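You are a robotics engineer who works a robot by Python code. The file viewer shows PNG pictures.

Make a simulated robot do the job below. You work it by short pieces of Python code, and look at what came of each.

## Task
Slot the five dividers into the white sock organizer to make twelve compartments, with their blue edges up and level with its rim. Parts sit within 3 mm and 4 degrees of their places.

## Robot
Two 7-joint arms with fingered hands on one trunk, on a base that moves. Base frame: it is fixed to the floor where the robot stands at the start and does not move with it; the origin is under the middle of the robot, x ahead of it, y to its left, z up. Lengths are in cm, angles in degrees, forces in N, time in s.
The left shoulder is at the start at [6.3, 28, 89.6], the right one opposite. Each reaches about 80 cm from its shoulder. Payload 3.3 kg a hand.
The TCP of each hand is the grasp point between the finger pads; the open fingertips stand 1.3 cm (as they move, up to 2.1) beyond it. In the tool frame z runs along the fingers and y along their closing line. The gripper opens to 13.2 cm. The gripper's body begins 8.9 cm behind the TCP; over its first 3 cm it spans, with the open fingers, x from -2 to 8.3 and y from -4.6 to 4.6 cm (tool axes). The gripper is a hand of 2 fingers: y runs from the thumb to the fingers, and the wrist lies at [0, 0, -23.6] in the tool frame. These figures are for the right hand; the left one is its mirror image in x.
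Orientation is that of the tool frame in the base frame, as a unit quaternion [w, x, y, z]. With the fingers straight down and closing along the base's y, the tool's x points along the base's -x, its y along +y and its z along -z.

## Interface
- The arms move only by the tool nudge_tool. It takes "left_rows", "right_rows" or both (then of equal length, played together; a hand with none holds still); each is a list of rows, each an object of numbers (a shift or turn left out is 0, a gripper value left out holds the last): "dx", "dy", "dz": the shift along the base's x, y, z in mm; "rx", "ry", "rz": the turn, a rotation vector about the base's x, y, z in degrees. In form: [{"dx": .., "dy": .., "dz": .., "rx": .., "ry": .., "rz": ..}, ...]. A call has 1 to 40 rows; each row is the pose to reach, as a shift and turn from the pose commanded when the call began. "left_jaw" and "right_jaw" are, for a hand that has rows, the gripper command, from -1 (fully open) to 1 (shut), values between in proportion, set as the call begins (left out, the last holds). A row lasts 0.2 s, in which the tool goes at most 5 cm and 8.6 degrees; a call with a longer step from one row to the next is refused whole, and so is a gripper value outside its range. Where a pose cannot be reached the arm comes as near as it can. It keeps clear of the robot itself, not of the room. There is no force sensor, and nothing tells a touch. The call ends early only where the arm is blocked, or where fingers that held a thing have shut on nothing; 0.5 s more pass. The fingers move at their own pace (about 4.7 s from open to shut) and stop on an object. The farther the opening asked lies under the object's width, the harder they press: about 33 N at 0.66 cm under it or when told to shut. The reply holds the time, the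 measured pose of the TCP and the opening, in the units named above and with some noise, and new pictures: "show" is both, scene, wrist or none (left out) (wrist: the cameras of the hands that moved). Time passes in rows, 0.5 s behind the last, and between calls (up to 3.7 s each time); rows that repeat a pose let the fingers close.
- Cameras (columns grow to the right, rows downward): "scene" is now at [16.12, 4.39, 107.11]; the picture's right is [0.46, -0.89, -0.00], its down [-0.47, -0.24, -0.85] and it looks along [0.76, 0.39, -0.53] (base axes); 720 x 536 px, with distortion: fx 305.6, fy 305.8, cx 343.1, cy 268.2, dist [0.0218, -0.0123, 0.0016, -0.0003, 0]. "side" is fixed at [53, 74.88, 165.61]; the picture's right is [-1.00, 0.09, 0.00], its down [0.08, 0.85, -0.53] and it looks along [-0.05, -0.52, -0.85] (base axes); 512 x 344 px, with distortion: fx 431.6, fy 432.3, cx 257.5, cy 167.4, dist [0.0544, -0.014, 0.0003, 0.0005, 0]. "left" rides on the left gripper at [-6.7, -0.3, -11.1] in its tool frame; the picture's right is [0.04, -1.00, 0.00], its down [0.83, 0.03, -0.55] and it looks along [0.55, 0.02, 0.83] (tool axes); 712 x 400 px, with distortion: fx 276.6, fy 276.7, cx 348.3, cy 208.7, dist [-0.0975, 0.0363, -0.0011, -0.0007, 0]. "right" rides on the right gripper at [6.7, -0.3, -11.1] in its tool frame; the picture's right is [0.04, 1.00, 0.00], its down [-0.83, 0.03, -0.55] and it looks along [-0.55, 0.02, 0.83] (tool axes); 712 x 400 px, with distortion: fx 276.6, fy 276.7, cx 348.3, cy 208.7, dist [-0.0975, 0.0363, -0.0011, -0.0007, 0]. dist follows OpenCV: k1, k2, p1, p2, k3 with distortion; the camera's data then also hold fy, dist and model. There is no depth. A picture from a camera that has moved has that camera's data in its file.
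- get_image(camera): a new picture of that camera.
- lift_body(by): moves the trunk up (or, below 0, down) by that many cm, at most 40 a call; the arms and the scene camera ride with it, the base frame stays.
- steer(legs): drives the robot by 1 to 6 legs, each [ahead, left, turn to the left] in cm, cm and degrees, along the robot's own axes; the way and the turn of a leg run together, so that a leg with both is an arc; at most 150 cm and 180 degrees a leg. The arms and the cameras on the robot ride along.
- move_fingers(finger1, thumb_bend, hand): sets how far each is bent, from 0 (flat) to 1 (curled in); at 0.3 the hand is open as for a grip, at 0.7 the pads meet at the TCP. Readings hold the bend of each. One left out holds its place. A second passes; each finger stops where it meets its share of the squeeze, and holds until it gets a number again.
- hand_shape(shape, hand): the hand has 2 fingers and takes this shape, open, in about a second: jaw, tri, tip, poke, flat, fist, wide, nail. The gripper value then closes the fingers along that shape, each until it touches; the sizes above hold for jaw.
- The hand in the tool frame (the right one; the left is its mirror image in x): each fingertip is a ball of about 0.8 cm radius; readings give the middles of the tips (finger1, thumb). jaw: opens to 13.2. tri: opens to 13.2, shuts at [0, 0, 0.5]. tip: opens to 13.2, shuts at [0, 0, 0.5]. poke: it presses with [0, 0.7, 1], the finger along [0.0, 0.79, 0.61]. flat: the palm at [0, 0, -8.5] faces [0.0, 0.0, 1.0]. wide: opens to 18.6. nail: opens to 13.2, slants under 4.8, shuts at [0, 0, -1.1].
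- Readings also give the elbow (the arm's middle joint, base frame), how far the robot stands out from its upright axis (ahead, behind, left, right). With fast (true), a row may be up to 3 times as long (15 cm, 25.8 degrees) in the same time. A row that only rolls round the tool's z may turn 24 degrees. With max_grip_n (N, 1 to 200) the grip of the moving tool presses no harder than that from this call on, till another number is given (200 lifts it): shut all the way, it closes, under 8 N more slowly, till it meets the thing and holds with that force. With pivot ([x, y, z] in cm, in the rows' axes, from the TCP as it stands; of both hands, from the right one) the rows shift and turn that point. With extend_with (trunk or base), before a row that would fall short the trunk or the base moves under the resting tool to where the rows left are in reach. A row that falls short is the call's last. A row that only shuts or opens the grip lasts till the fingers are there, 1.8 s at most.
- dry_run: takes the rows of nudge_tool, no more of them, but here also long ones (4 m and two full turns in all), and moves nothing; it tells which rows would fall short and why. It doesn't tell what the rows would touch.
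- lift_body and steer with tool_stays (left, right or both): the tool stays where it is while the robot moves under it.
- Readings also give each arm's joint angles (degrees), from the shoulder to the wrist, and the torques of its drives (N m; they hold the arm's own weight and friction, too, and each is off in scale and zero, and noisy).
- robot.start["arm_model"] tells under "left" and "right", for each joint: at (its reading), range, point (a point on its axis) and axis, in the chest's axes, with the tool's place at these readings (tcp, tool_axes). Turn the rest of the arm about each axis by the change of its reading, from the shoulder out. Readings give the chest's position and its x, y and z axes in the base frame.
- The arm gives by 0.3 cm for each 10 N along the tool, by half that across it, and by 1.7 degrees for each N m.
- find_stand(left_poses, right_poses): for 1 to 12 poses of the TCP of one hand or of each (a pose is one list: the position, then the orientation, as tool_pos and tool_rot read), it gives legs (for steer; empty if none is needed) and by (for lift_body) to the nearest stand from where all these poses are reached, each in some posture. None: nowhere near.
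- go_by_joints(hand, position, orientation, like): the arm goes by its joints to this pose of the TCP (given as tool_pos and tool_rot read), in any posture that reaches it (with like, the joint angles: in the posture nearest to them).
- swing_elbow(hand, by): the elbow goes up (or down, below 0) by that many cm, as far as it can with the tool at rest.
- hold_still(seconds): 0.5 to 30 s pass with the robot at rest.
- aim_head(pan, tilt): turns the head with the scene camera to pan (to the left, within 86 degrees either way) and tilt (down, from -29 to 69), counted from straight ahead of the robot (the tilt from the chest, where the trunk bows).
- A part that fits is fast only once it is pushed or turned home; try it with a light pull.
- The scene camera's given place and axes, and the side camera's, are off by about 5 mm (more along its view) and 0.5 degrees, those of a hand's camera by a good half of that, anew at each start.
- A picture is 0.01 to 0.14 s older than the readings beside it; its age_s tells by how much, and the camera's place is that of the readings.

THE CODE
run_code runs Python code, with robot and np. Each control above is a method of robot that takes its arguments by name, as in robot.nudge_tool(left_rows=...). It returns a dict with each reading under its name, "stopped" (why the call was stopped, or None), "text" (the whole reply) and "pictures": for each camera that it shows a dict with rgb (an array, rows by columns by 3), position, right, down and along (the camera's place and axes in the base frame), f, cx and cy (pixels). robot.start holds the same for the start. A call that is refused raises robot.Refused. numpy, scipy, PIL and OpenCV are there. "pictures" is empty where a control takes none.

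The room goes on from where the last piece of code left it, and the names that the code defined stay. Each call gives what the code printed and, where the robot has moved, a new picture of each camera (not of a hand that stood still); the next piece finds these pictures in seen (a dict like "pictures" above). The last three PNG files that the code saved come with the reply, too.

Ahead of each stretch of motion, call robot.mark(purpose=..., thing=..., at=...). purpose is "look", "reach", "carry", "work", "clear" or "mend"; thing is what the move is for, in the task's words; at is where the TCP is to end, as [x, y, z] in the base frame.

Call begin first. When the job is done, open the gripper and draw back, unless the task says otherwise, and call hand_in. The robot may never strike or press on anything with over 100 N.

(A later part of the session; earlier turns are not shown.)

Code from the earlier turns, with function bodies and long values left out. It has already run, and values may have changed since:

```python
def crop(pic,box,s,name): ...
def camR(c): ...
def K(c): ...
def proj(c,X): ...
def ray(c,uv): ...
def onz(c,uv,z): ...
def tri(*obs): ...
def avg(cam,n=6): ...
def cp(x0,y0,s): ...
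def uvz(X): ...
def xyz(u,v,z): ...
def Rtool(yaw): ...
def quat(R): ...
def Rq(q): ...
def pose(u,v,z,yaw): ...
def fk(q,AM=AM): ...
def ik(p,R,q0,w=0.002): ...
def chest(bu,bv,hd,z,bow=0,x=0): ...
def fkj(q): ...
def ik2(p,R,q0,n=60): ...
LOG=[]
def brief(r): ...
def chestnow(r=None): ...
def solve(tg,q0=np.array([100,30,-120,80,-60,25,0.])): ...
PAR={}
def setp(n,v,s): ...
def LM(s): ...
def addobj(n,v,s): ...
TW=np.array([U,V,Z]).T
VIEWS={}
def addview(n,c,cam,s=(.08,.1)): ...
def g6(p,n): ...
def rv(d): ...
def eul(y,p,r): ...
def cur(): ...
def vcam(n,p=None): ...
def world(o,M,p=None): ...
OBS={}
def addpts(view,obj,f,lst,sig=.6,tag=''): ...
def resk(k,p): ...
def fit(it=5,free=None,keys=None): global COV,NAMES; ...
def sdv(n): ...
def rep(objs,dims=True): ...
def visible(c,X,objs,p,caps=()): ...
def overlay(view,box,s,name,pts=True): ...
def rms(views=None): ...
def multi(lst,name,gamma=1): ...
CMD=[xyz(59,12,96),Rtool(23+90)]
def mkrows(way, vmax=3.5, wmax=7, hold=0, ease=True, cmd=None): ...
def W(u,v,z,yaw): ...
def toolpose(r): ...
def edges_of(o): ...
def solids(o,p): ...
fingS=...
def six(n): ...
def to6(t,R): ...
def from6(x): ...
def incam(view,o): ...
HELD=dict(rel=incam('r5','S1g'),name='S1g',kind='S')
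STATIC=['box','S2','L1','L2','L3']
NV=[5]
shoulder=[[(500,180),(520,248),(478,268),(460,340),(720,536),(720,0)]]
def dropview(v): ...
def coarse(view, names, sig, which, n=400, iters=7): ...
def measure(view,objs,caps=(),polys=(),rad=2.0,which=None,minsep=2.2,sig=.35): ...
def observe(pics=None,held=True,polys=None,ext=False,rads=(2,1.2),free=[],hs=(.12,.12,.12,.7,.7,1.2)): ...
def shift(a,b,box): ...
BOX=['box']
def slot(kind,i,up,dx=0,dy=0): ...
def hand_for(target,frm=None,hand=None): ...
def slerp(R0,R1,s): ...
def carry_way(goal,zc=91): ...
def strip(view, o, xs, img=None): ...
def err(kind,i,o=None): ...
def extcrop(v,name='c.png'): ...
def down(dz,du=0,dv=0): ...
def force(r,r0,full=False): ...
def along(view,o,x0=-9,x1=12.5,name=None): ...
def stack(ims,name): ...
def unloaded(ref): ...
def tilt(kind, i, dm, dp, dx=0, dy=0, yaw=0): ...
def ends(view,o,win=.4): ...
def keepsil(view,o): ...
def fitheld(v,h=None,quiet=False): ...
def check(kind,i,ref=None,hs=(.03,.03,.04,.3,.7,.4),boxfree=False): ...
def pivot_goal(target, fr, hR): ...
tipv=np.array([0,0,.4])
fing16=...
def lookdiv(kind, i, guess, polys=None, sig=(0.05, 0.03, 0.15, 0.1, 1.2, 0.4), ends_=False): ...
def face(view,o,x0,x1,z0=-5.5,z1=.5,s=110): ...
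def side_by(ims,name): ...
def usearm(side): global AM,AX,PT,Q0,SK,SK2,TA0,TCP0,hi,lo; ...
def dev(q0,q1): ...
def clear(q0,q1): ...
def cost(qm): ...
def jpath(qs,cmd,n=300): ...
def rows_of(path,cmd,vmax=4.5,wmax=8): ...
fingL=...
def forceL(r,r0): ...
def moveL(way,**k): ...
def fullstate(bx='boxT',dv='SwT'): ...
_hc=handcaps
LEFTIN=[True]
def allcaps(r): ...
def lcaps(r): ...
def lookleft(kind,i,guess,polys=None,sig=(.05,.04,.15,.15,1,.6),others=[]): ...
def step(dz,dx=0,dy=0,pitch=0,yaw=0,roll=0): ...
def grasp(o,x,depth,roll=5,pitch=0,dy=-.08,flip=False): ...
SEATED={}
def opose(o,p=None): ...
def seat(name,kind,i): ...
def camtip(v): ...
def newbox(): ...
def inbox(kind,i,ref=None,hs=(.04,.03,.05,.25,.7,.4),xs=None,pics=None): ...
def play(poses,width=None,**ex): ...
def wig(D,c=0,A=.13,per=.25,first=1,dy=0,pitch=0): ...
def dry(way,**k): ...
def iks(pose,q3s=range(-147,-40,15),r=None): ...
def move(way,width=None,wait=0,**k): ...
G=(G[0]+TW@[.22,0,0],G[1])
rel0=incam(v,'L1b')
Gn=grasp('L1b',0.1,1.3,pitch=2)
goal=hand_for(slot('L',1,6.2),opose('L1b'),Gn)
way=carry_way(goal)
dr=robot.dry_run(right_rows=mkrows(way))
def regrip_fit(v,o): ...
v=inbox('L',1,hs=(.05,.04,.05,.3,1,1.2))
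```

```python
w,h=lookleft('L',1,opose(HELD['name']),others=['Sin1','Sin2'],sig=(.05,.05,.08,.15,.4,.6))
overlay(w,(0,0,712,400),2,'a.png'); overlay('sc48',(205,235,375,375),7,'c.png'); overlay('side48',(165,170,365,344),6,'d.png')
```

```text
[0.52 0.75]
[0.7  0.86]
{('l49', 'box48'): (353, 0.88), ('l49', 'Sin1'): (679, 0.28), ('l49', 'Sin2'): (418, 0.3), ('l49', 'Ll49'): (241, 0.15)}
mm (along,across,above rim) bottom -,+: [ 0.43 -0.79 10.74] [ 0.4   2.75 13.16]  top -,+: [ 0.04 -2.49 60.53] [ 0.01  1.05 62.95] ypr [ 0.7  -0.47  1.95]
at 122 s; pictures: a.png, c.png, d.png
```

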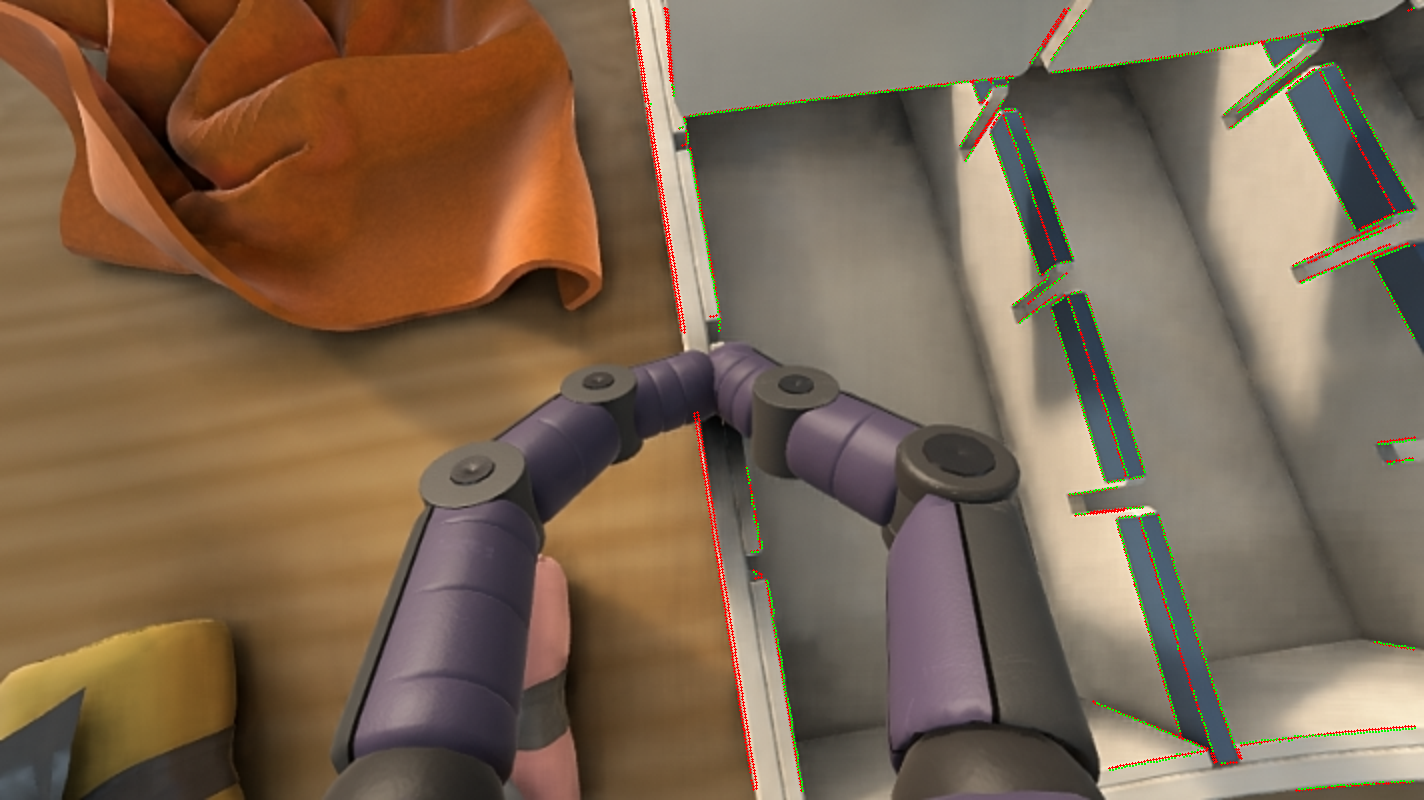

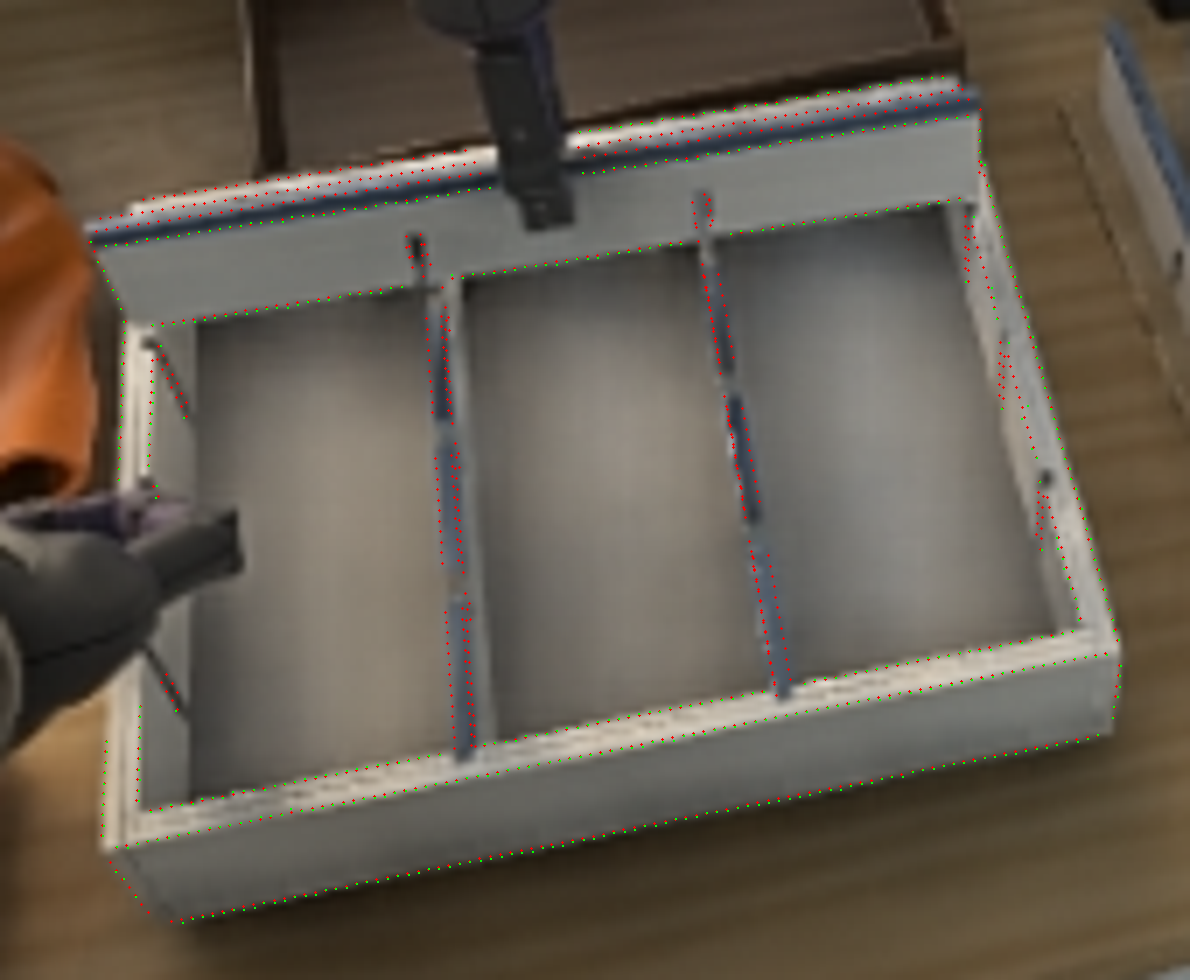

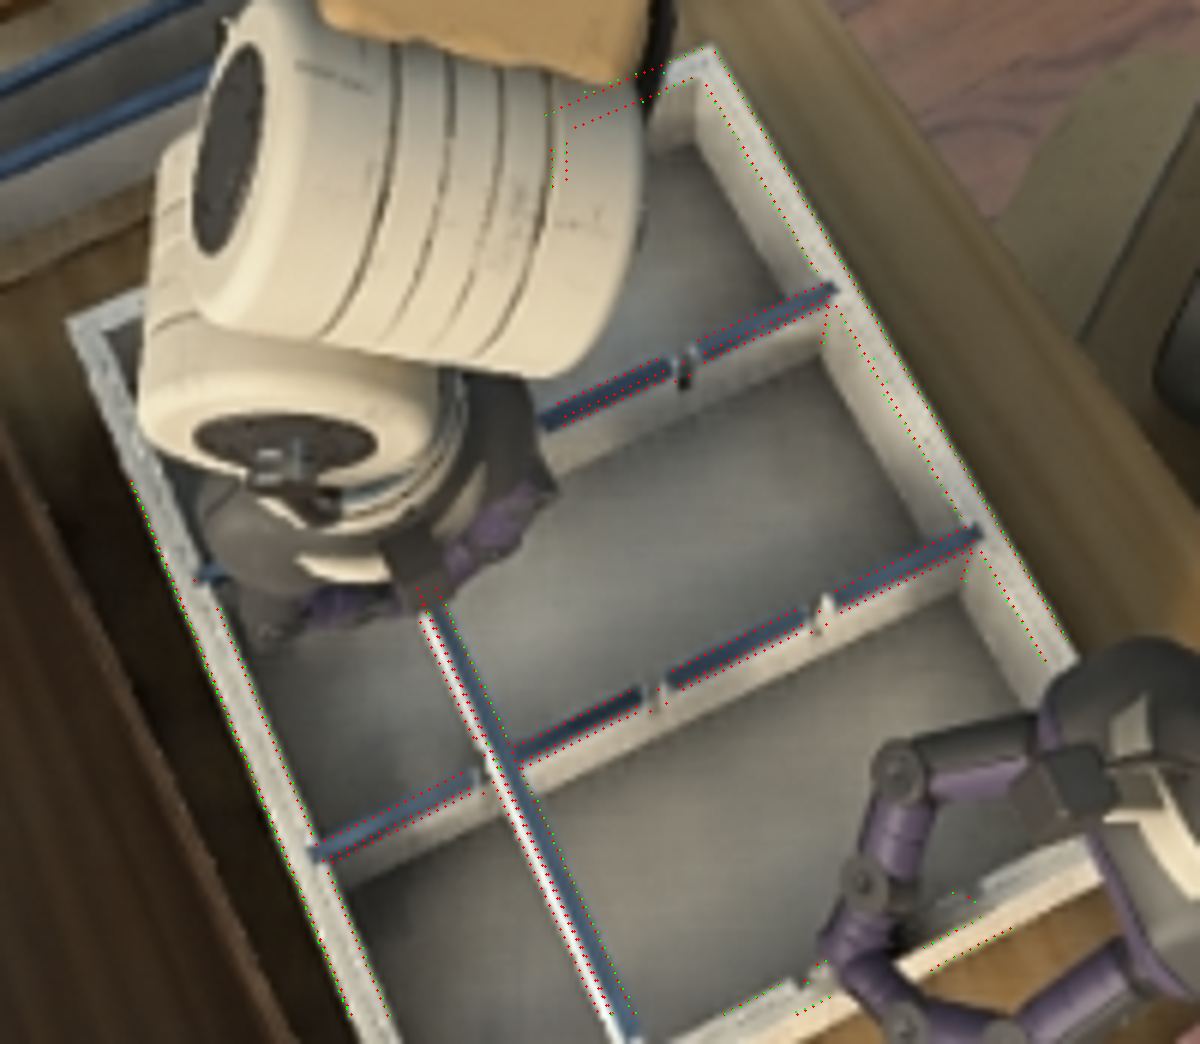

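```python
def inL(i,ref=None,hs=(.04,.03,.05,.25,.7,.5),show=True):
    kind='L';newbox();NV[0]+=1;n=NV[0];v=f'r{n}';b=BOX[0];h=f'Lh{n}';pics={k:avg(k,4) for k in['right','scene','side']+(['left'] if LEFTCAM[0] else [])}
    addview(v,pics['right'],'right',(.15,.15));addview(f'sc{n}',pics['scene'],'scene');addview(f'side{n}',pics['side'],'side');VIEWS[v]['r']=LOG[-1];VIEWS[v]['cmd']=[x.copy() for x in CMD]
    caps=allcaps(LOG[-1]);vs={v:dict(polys=fingS,caps=lcaps(LOG[-1]) if LEFTIN[0] else []),f'sc{n}':dict(polys=shoulder,caps=caps),f'side{n}':dict(caps=caps)};objs=[b]+list(SEATED)+[h];fix=[b]+list(SEATED)
    def place():
        c=vcam(v);Rc=camR(c);addobj(h,to6(c['position']+Rc.T@HELD['rel'][0],Rc.T@HELD['rel'][1]),[.3,.3,.3,2,3,3])
    place();measure(v,objs,which=[],**vs[v]);c1=coarse(v,six('v'+v),[.13]*3+[.2]*3,fix)
    if LEFTCAM[0]:
        w=f'l{n}';addview(w,pics['left'],'left',(.3,.4))
        for j,x in enumerate(g6(cur(),'v'+LEFTCAM[0])): PAR[f'v{w}.{j}'][0]=x
        vs[w]=dict(polys=fingL,caps=_hc(LOG[-1]));place();measure(w,objs,which=[],**vs[w]);coarse(w,six('v'+w),[.15]*3+[.25]*3,fix,n=500,iters=8)
    for rad in(2,1.2):
        place()
        for w,a in vs.items(): measure(w,objs,rad=rad if w[0] in 'rl' else min(rad,1.5),which=fix,**a)
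        fit(3,sum([six('v'+w) for w in vs],[])+six(b),[k for k in OBS if k[0] in vs])
    place();print('rigid:',end=' ');err(kind,i,h)
    w=f'sc{n}';measure(w,objs,which=[],**vs[w]);c0=coarse(w,[h+'.2',h+'.4'],[hs[2],hs[4]],[h],n=200)
    measure(v,objs,which=[],**vs[v]);c2=coarse(v,[h+'.0',h+'.1',h+'.3',h+'.5'],[hs[1],hs[0],hs[3],hs[5]],[h])
    for rad in(2,1.5,1.2):
        for w,a in vs.items(): measure(w,objs,rad=rad if w[0] in 'rl' else min(rad,1.5),which=[h],**a)
        fit(3,six(h),[k for k in OBS if k[1]==h])
    print('all:  ',end=' ');err(kind,i,h);HELD.update(rel=incam(v,h),name=h);print('box',g6(cur(),b),np.round(c1,2),np.round(c0,2),np.round(c2,2))
    print({k[0]:round(float(np.median(np.abs(resk(k,cur())*OBS[k][5]))*1.48),2) for k in OBS if k[1]==h},'tip',camtip(v)@TW,'cmd tip',(CMD[0]+CMD[1]@tipv)@TW)
    if ref: print('force',force(LOG[-1],VIEWS[ref]['r']))
    return v
LEFTCAM=['l49']
v=inL(1)
```

```text
rigid: mm (along,across,above rim) bottom -,+: [-0.33  2.09 11.5 ] [-0.34  0.7  13.26]  top -,+: [-0.64  0.82 61.31] [-0.64 -0.56 63.07] ypr [-0.27 -0.35  1.46]
all:   mm (along,across,above rim) bottom -,+: [-0.17  1.92 13.15] [-0.18  0.86 11.43]  top -,+: [ 0.12  0.68 62.95] [ 0.11 -0.38 61.23] ypr [-0.21  0.34  1.42]
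box [63.81 24.07 84.1  -2.07  0.    0.  ] [0.63 0.74] [0.86 0.87] [0.9  0.91]
{'r50': 0.21, 'sc50': 0.29, 'side50': 0.56, 'l50': 0.16} tip [69.48 23.93 89.  ] cmd tip [69.69 23.85 89.  ]
at 122 s; pictures: none, as the robot has not moved
```

```python
LEFTCAM[0]=None
addobj(BOX[0],g6(cur(),'box48'),[.5,.5,.001,1,.001,.001]);HELD.update(rel=incam('r48','Lh48'),name='Lh48')
v=inL(1)
print({k:round(x,3) for k,x in cur().items() if '.' not in k})
```

```text
rigid: mm (along,across,above rim) bottom -,+: [-0.19  1.97 11.51] [-0.2   0.79 13.18]  top -,+: [-0.48  0.69 61.31] [-0.49 -0.48 62.98] ypr [-0.23 -0.33  1.47]
all:   mm (along,across,above rim) bottom -,+: [ 0.1   1.9  11.62] [ 0.09  0.84 12.99]  top -,+: [-0.14  0.67 61.42] [-0.15 -0.39 62.8 ] ypr [-0.21 -0.27  1.42]
box [63.82 24.03 84.1  -2.57  0.    0.  ] [0.63 0.74] [0.86 0.87] [0.9  0.91]
{'r51': 0.18, 'sc51': 0.16, 'side51': 1.17} tip [69.49 23.87 88.99] cmd tip [69.69 23.85 89.  ]
{'a': np.float64(12.463), 'b': np.float64(15.198), 'w': np.float64(0.95), 'w1': np.float64(0.625), 'H': np.float64(5.568), 'D': np.float64(4.729), 'g': np.float64(0.598), 'pu': np.float64(5.864), 'pv': np.float64(9.64), 'Ls': np.float64(11.817), 'Ll': np.float64(14.578), 't': np.float64(0.504), 'h': np.float64(4.982), 'gs': np.float64(0.579), 'bl': np.float64(0.78), 'one': 1.0, 'fscene': np.float64(0.003), 'fside': np.float64(0.129), 'fright': np.float64(0.08), 'fleft': np.float64(0.0)}
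at 122 s; pictures: none, as the robot has not moved
```

```python
for w in ['side43','side48','side50','side51','sc43','sc48','sc50','sc51','r48','r50','r51']: print(w,g6(cur(),'v'+w))
```

```text
side43 [-0.  0. -0. -0.  0. -0.]
side48 [ 0. -0. -0. -0. -0. -0.]
side50 [-0.  0. -0.  0.  0. -0.]
side51 [-0.  0. -0.  0.  0. -0.]
sc43 [-0.    0.13 -0.01 -0.07 -0.03 -0.03]
sc48 [ 0.    0.04  0.03 -0.01 -0.01  0.02]
sc50 [-0.02  0.01  0.04 -0.03  0.05  0.18]
sc51 [-0.1   0.02  0.04  0.01 -0.05 -0.17]
r48 [ 0.   -0.1   0.03  0.   -0.07  0.05]
r50 [-0.12 -0.06  0.09  0.12 -0.32  0.16]
r51 [-0.09 -0.13  0.05  0.15 -0.08 -0.23]
at 122 s; pictures: none, as the robot has not moved
```

```python
def allcaps(r):
    t=np.array(r['right_tool_pos']);R=Rq(r['right_tool_rot']);w=t+R@[0,0,-29];e=np.array(r['right_elbow'])
    return _hc(r)+[(w*(1-s)+e*s,7.5) for s in np.linspace(0,1,10)]+(lcaps(r) if LEFTIN[0] else [])
def inL(i,ref=None,hs=(.04,.03,.05,.25,.7,.5)):
    kind='L';newbox();NV[0]+=1;n=NV[0];v=f'r{n}';b=BOX[0];h=f'Lh{n}';pics={k:avg(k,4) for k in['right','scene','side']}
    addview(v,pics['right'],'right',(.15,.15));addview(f'sc{n}',pics['scene'],'scene');addview(f'side{n}',pics['side'],'side');VIEWS[v]['r']=LOG[-1];VIEWS[v]['cmd']=[x.copy() for x in CMD]
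    caps=allcaps(LOG[-1]);vs={v:dict(polys=fingS,caps=lcaps(LOG[-1]) if LEFTIN[0] else []),f'sc{n}':dict(polys=shoulder,caps=caps),f'side{n}':dict(caps=caps)};objs=[b]+list(SEATED)+[h];fix=[b]+list(SEATED)
    def place():
        c=vcam(v);Rc=camR(c);addobj(h,to6(c['position']+Rc.T@HELD['rel'][0],Rc.T@HELD['rel'][1]),[.3,.3,.3,2,3,3])
    place();measure(v,objs,which=[],**vs[v]);c1=coarse(v,six('v'+v),[.13]*3+[.2]*3,fix)
    for rad in(2,1.2):
        place()
        for w,a in vs.items(): measure(w,objs,rad=rad if w==v else min(rad,1.5),which=[b],**a)
        fit(3,sum([six('v'+w) for w in vs],[])+six(b),[k for k in OBS if k[0] in vs])
    measure(v,objs,rad=1.5,which=fix,**vs[v]);fit(3,six('v'+v),[k for k in OBS if k[0]==v])
    place();print('rigid:',end=' ');err(kind,i,h)
    w=f'sc{n}';measure(w,objs,which=[],**vs[w]);c0=coarse(w,[h+'.2',h+'.4'],[hs[2],hs[4]],[h],n=200)
    measure(v,objs,which=[],**vs[v]);c2=coarse(v,[h+'.0',h+'.1',h+'.3',h+'.5'],[hs[1],hs[0],hs[3],hs[5]],[h])
    for rad in(2,1.5,1.2):
        for w,a in vs.items(): measure(w,objs,rad=rad if w==v else min(rad,1.5),which=[h],**a)
        fit(3,six(h),[k for k in OBS if k[1]==h])
    print('all:  ',end=' ');err(kind,i,h);HELD.update(rel=incam(v,h),name=h);print('box',g6(cur(),b),np.round(c1,2),np.round(c0,2),np.round(c2,2))
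    print({k[0]:round(float(np.median(np.abs(resk(k,cur())*OBS[k][5]))*1.48),2) for k in OBS if k[1]==h and len(OBS[k][5])},'tip',camtip(v)@TW,'cmd tip',(CMD[0]+CMD[1]@tipv)@TW)
    if ref: print('force',force(LOG[-1],VIEWS[ref]['r']))
    return v
addobj(BOX[0],g6(cur(),'box48'),[.5,.5,.001,1,.001,.001]);HELD.update(rel=incam('r48','Lh48'),name='Lh48')
v=inL(1);v=inL(1)
strip(v,HELD['name'],[(-7,-5.5),(-4,-2),(5.5,8),(9,11),(12,14)]).save('b.png')
```

```text
rigid: mm (along,across,above rim) bottom -,+: [-0.13  1.98 11.42] [-0.14  0.73 13.13]  top -,+: [-0.43  0.68 61.22] [-0.44 -0.57 62.93] ypr [-0.25 -0.34  1.5 ]
all:   mm (along,across,above rim) bottom -,+: [-0.06  1.92 11.52] [-0.06  0.77 12.98]  top -,+: [-0.31  0.65 61.33] [-0.32 -0.5  62.79] ypr [-0.23 -0.29  1.46]
box [63.77 23.99 84.1  -2.34 -0.    0.  ] [0.63 0.74] [0.86 0.87] [0.9  0.91]
{'r52': 0.16, 'sc52': 0.15, 'side52': 0.58} tip [69.45 23.85 88.99] cmd tip [69.69 23.85 89.  ]
rigid: mm (along,across,above rim) bottom -,+: [-0.05  1.93 11.54] [-0.06  0.78 12.98]  top -,+: [-0.3   0.66 61.34] [-0.31 -0.48 62.79] ypr [-0.22 -0.28  1.46]
all:   mm (along,across,above rim) bottom -,+: [-0.06  1.92 11.62] [-0.07  0.79 13.03]  top -,+: [-0.31  0.65 61.43] [-0.31 -0.48 62.84] ypr [-0.22 -0.28  1.46]
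box [63.77 23.98 84.1  -2.34 -0.    0.  ] [0.64 0.74] [0.86 0.87] [0.9  0.91]
{'r53': 0.18, 'sc53': 0.16, 'side53': 0.58} tip [69.45 23.85 88.99] cmd tip [69.69 23.85 89.  ]
at 122 s; pictures: b.png
```

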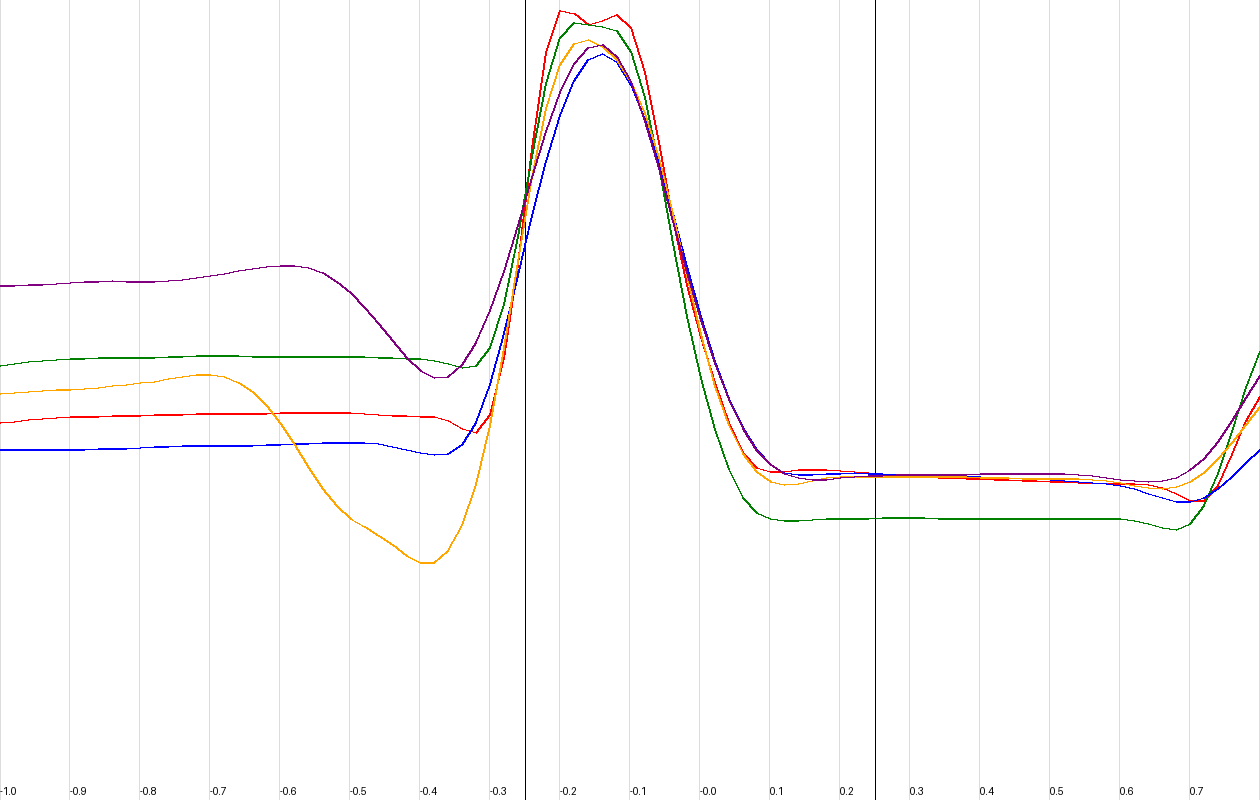

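```python
t0_,R0_=slot('L',1,0)
r=move([hand_for(tilt('L',1,-.15,-.15))],vmax=.5)
v=inL(1);REF=v
pl=avg('left',4);multi([(pl,(310,30,390,110),8),(pl,(470,0,550,80),8)],'a.png')
```

```text
t 123.7 stop None uvz [69.68 23.82 88.35] yaw-23,p,r [88.2   2.24  3.88] w 0.17 q [87.5, 11.8, -121.3, 38.3, -70.5, 25.0, -25.9] tq [15.79, 0.2, 2.64, -1.75, -0.09, -0.06, 0.05]
  rows 5 cmd [69.76 23.89 88.32] meas-cmd [-0.07 -0.07  0.03] tips [[-0.03, 0.7, 0.52], [-0.04, -0.75, 0.39]] chest [3.17, 26.65, 127.83]
rigid: mm (along,across,above rim) bottom -,+: [-0.03 -0.59  2.62] [-0.03  1.01  2.21]  top -,+: [ 0.04 -0.73 52.44] [ 0.04  0.87 52.03] ypr [0.32 0.08 0.16]
all:   mm (along,across,above rim) bottom -,+: [ 0.09 -0.5   2.95] [0.09 0.88 2.22]  top -,+: [ 0.22 -0.69 52.77] [ 0.21  0.69 52.04] ypr [0.27 0.14 0.22]
box [63.77 23.99 84.1  -2.33  0.    0.  ] [0.59 0.73] [0.78 0.78] [0.9 0.9]
{'r54': 0.16, 'sc54': 0.15, 'side54': 0.6} tip [69.48 23.87 87.99] cmd tip [69.73 23.87 87.92]
at 124 s; pictures: scene, right, side, a.png
```

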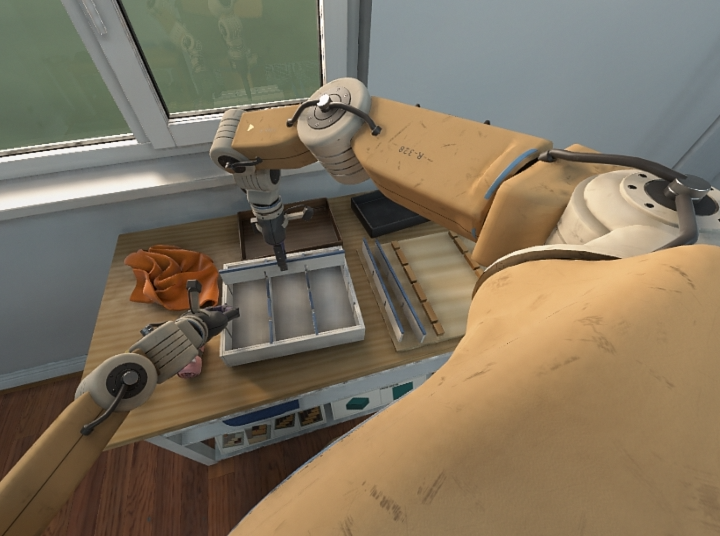

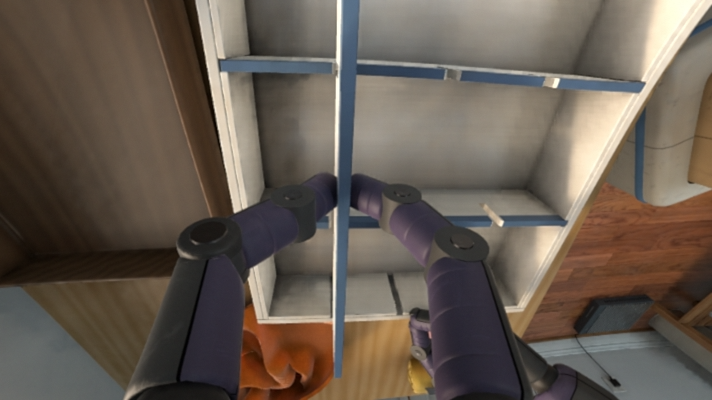

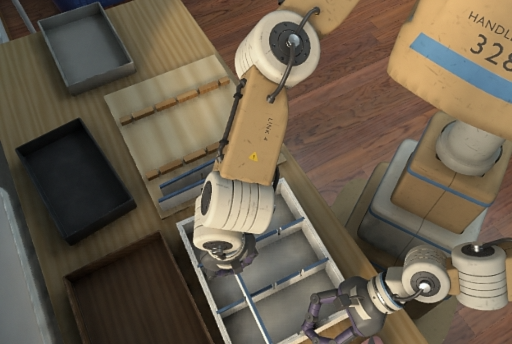

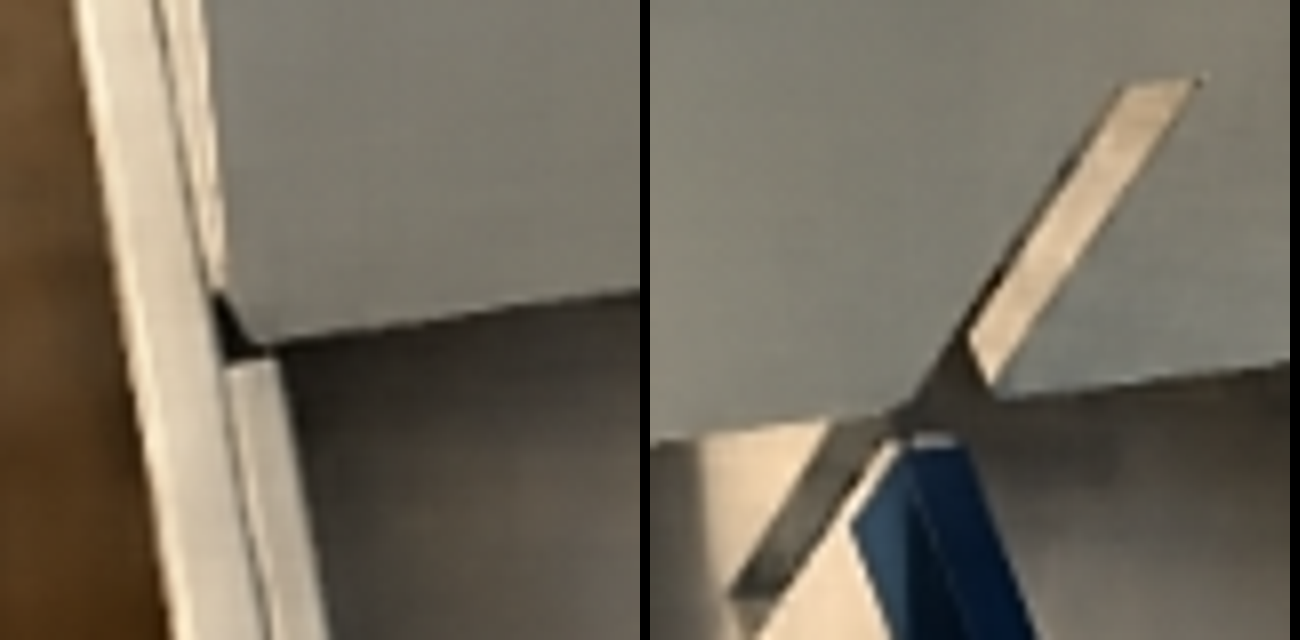

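```python
robot.mark(purpose='work',thing='first long divider',at=[float(x) for x in step(5.3)[0]])
ps=[step(0,dy=-.08,pitch=.3),step(.08,dy=-.085,pitch=.7),step(.22,dy=-.08,pitch=.9),step(.3,dy=0,pitch=.8),step(.42,dy=0,pitch=.35),step(.6,dy=-.01,pitch=-.12)]
r=play(ps)
v=inL(1,REF,hs=(.04,.04,.1,.25,1.2,.5))
pl=avg('left',4);multi([(pl,(310,30,390,110),8),(pl,(470,0,550,80),8)],'a.png')
```

```text
t 125.4 stop None uvz [69.67 23.95 87.84] yaw-23,p,r [88.11  2.37  3.66] w 0.17 q [86.8, 11.6, -121.4, 37.9, -69.8, 24.5, -25.7] tq [16.27, 0.59, 2.67, -2.08, -0.16, -0.11, -0.05]
  rows 6 cmd [69.77 23.88 87.72] meas-cmd [-0.1   0.07  0.12]
rigid: mm (along,across,above rim) bottom -,+: [ 0.3  -0.86 -2.45] [ 0.29  0.63 -3.71]  top -,+: [ 0.51 -0.71 47.37] [ 0.5   0.78 46.11] ypr [ 0.29  0.25 -0.18]
all:   mm (along,across,above rim) bottom -,+: [ 0.1  -0.61 -2.78] [ 0.1   0.38 -3.23]  top -,+: [ 0.17 -0.43 47.04] [ 0.17  0.55 46.6 ] ypr [ 0.19  0.09 -0.2 ]
box [63.76 23.98 84.1  -2.36  0.    0.  ] [0.51 0.74] [0.74 0.75] [0.88 0.9 ]
{'r55': 0.16, 'sc55': 0.14, 'side55': 0.44} tip [69.48 23.89 87.43] cmd tip [69.74 23.87 87.32]
force [-0.22  0.31 -1.37]
at 125 s; pictures: scene, right, side, a.png
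```

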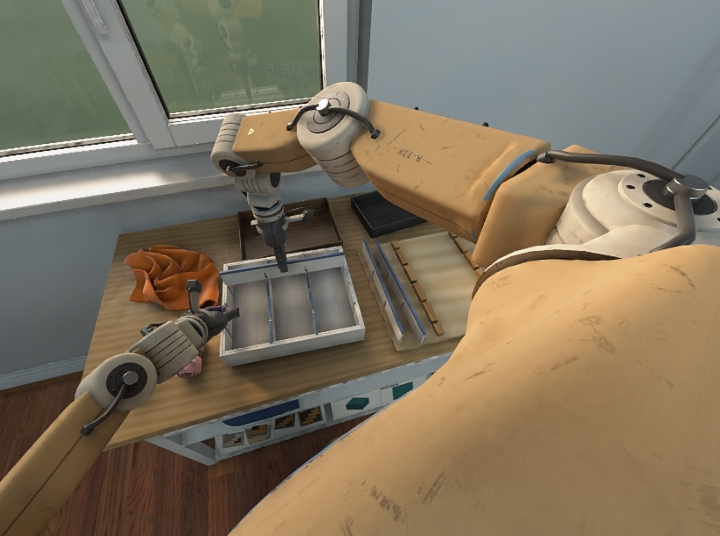

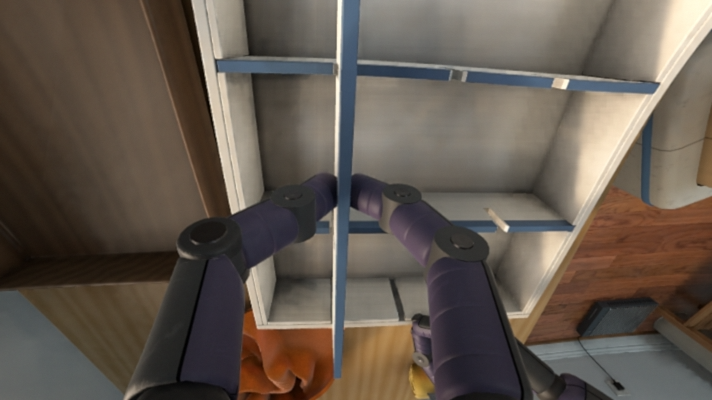

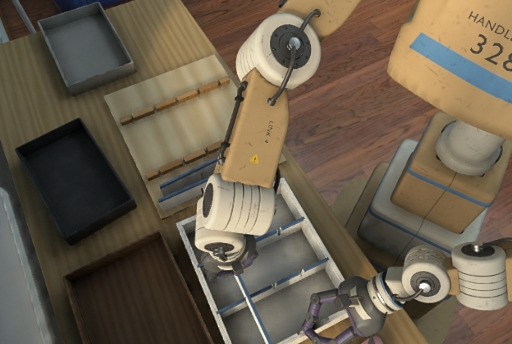

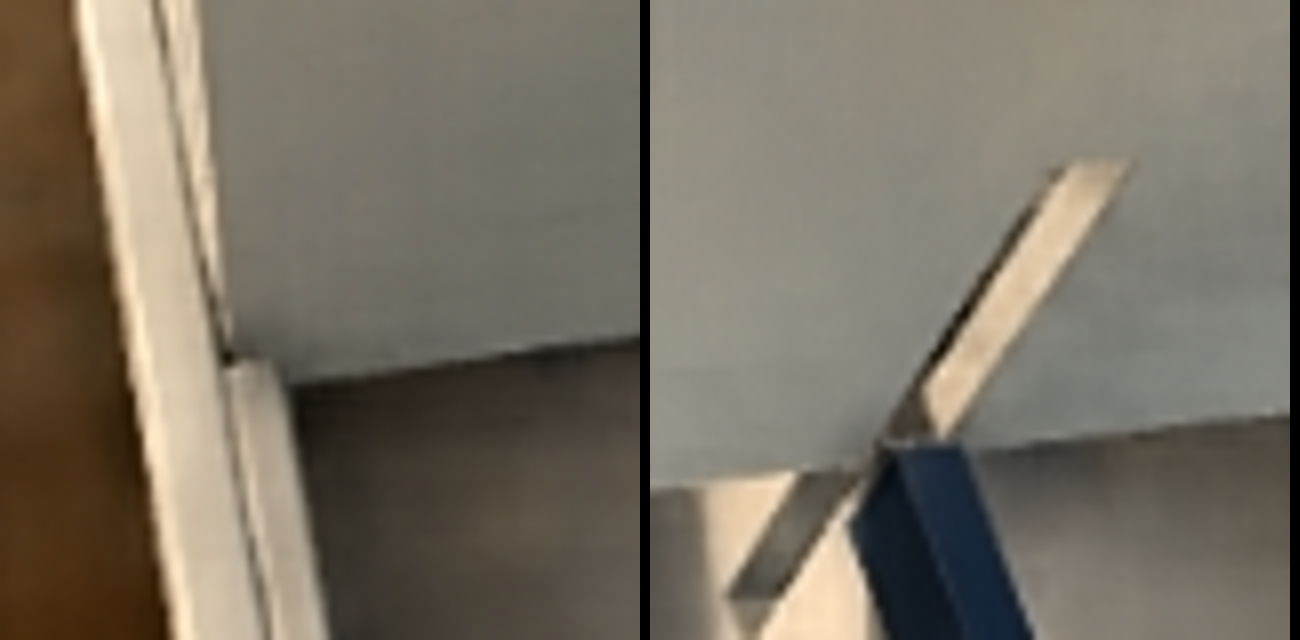

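```python
r=move([step(.8,yaw=-.12,dx=-.01)],vmax=.35)
v=inL(1,REF,hs=(.04,.04,.1,.25,1.8,.5))
```

```text
t 126.8 stop None uvz [69.81 23.84 86.93] yaw-23,p,r [88.11  2.37  3.66] w 0.17 q [85.4, 10.4, -122.8, 35.4, -68.7, 25.7, -26.1] tq [16.03, 1.17, 2.07, -1.97, -0.58, -0.22, 0.06]
  rows 5 cmd [69.77 23.87 86.92] meas-cmd [ 0.04 -0.04  0.01] tips [[-0.03, 0.7, 0.52], [-0.04, -0.75, 0.39]] chest [3.16, 26.67, 127.83]
rigid: mm (along,across,above rim) bottom -,+: [  0.76  -1.2  -11.67] [  0.76   0.18 -12.84]  top -,+: [ 0.96 -1.1  38.15] [ 0.96  0.28 36.98] ypr [ 0.27  0.23 -0.11]
all:   mm (along,across,above rim) bottom -,+: [-0.43 -0.68 -7.57] [ -0.57  -0.25 -16.61]  top -,+: [ 1.12 -0.65 42.23] [ 0.98 -0.22 33.19] ypr [ 0.09  1.78 -0.03]
box [63.76 23.98 84.1  -2.39  0.   -0.  ] [0.72 0.73] [0.63 0.67] [0.86 0.88]
{'r56': 0.27, 'sc56': 0.29, 'side56': 0.3} tip [69.52 23.96 86.5 ] cmd tip [69.74 23.86 86.52]
force [ 0.1   1.83 -1.37]
at 127 s; pictures: scene, right, side
```

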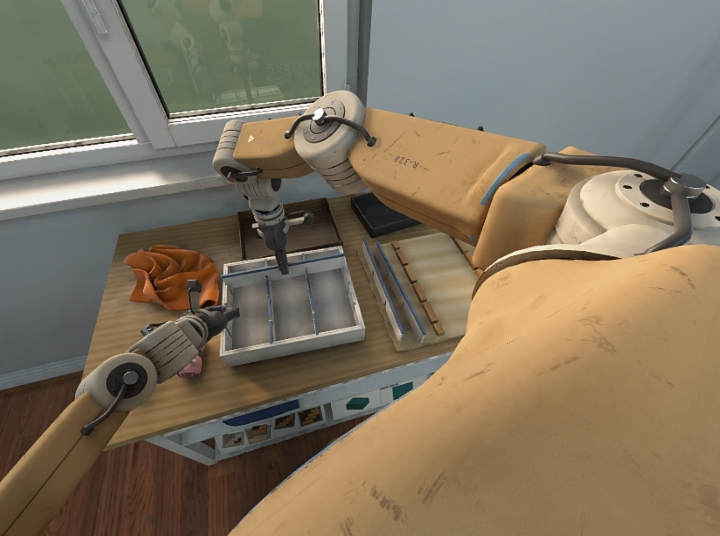

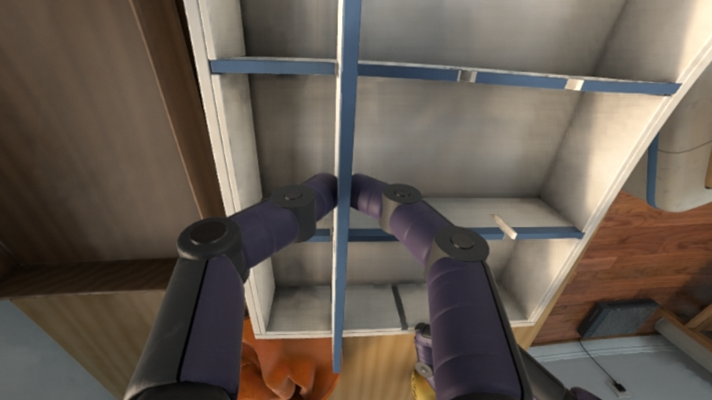

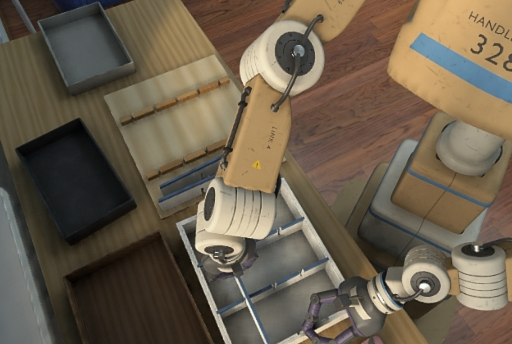

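```python
ps=[step(0,dx=.13,dy=.04)]+wig(1.25,c=.03,A=.135,per=.25,first=1,dy=.045)
r=play(ps)
v=inL(1,REF,hs=(.06,.04,.1,.25,1.8,.5))
```

```text
t 129.2 stop None uvz [69.7  23.86 85.64] yaw-23,p,r [88.04  2.47  3.59] w 0.17 q [83.6, 9.1, -124.3, 32.6, -67.1, 27.0, -26.3] tq [15.81, 0.4, 2.28, -1.85, -0.06, -0.04, 0.03]
  rows 11 cmd [69.73 23.91 85.67] meas-cmd [-0.02 -0.05 -0.03]
rigid: mm (along,across,above rim) bottom -,+: [ -1.29   0.31 -19.07] [ -1.43  -0.17 -28.12]  top -,+: [ 0.26  0.53 30.72] [ 0.12  0.05 21.67] ypr [-0.09  1.78 -0.26]
all:   mm (along,across,above rim) bottom -,+: [ -0.32   0.12 -22.47] [ -0.33  -0.11 -24.87]  top -,+: [ 0.09  0.41 27.35] [ 0.08  0.19 24.95] ypr [-0.04  0.47 -0.34]
box [63.75 23.97 84.1  -2.39  0.    0.  ] [0.67 0.71] [0.58 0.6 ] [0.85 0.86]
{'r57': 0.17, 'sc57': 0.17, 'side57': 0.45} tip [69.45 23.87 85.35] cmd tip [69.7  23.89 85.27]
force [-0.1   0.01  0.11]
at 129 s; pictures: scene, right, side
```

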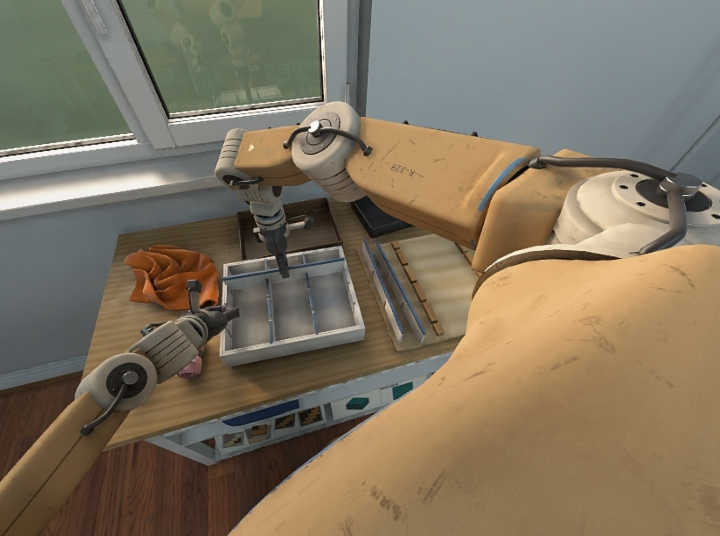

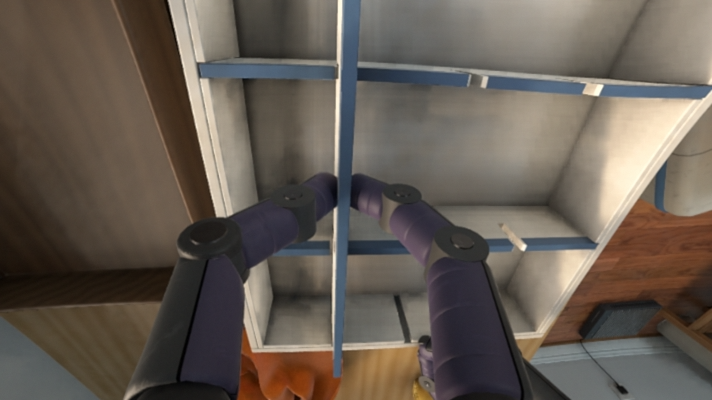

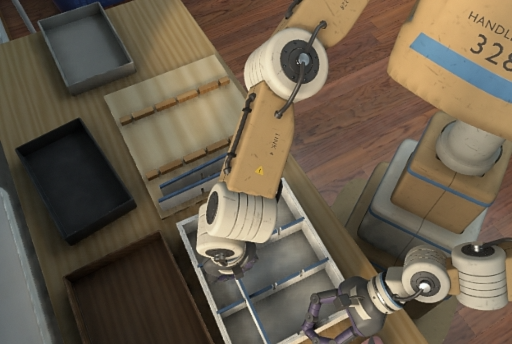

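```python
r=play(wig(1.5,c=.01,A=.125,per=.3,first=-1,dy=-.015,pitch=-.3))
v=inL(1,REF,hs=(.06,.04,.1,.25,1.5,.5))
```

```text
t 131.5 stop None uvz [69.72 24.   83.99] yaw-23,p,r [88.09  1.89  3.57] w 0.17 q [81.3, 7.7, -126.5, 29.1, -64.5, 29.1, -26.4] tq [15.71, -0.31, 1.53, -2.5, 0.0, 0.01, -0.03]
  rows 10 cmd [69.74 23.91 84.17] meas-cmd [-0.02  0.08 -0.18]
rigid: mm (along,across,above rim) bottom -,+: [  0.48  -0.27 -39.36] [  0.48  -0.36 -39.19]  top -,+: [ 0.45 -0.04 10.46] [ 0.45 -0.12 10.63] ypr [-0.02 -0.03 -0.27]
all:   mm (along,across,above rim) bottom -,+: [  0.02  -0.27 -39.32] [  0.02  -0.3  -39.26]  top -,+: [ 0.01 -0.14 10.5 ] [ 0.01 -0.16 10.56] ypr [-0.01 -0.01 -0.15]
box [63.75 23.97 84.1  -2.39  0.    0.  ] [0.46 0.71] [0.59 0.59] [0.79 0.8 ]
{'r58': 0.3, 'sc58': 0.31, 'side58': 0.3} tip [69.48 23.92 83.79] cmd tip [69.71 23.9  83.77]
force [-0.36 -0.06 -0.46]
at 132 s; pictures: scene, right, side
```

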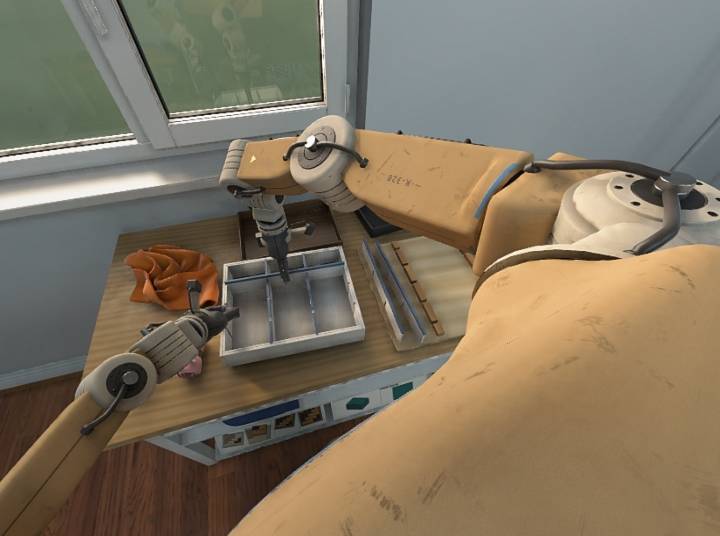

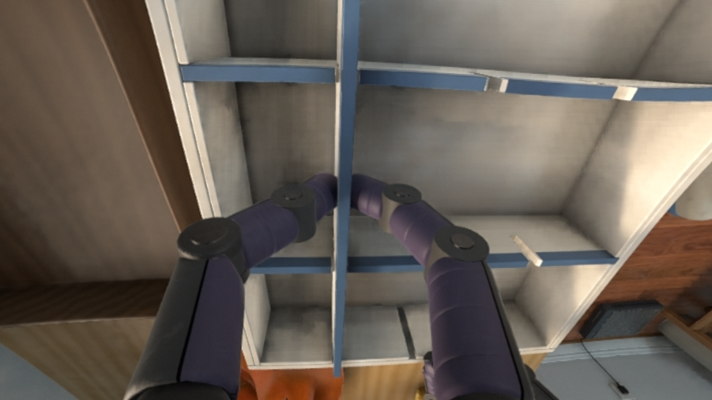

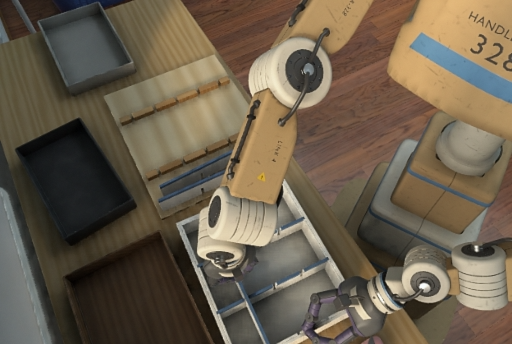

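```python
r=play(wig(.9,c=0,A=.12,per=.3,first=1,dy=.01)+[step(1.1,dy=.01),step(1.25,dy=.01)])
v=inL(1,REF,hs=(.06,.04,.1,.25,1.5,.5))
pl=avg('left',4);crop(pl,(300,0,712,200),3,'a.png')
```

```text
t 133.4 stop None uvz [69.75 23.86 82.99] yaw-23,p,r [88.09  1.92  3.41] w 0.16 q [79.6, 6.2, -129.2, 26.3, -62.4, 31.5, -25.8] tq [13.64, -0.09, 1.67, -1.36, -0.05, 0.22, 0.02]
  rows 8 cmd [69.73 23.91 82.92] meas-cmd [ 0.02 -0.05  0.07]
rigid: mm (along,across,above rim) bottom -,+: [ -0.33   0.08 -50.07] [ -0.33  -0.09 -49.94]  top -,+: [-0.35  0.28 -0.25] [-0.35  0.11 -0.12] ypr [-0.03 -0.02 -0.24]
all:   mm (along,across,above rim) bottom -,+: [ -0.88   0.17 -46.81] [ -0.89  -0.07 -49.41]  top -,+: [-0.43  0.25  3.01] [-0.44  0.01  0.41] ypr [-0.05  0.51 -0.09]
box [63.76 23.97 84.1  -2.38  0.    0.  ] [0.36 0.69] [0.74 0.74] [0.69 0.7 ]
{'r59': 0.36, 'side59': 0.29} tip [69.45 23.88 82.72] cmd tip [69.7  23.9  82.52]
force [ 0.85 -0.21  3.62]
at 133 s; pictures: scene, right, side, a.png
```

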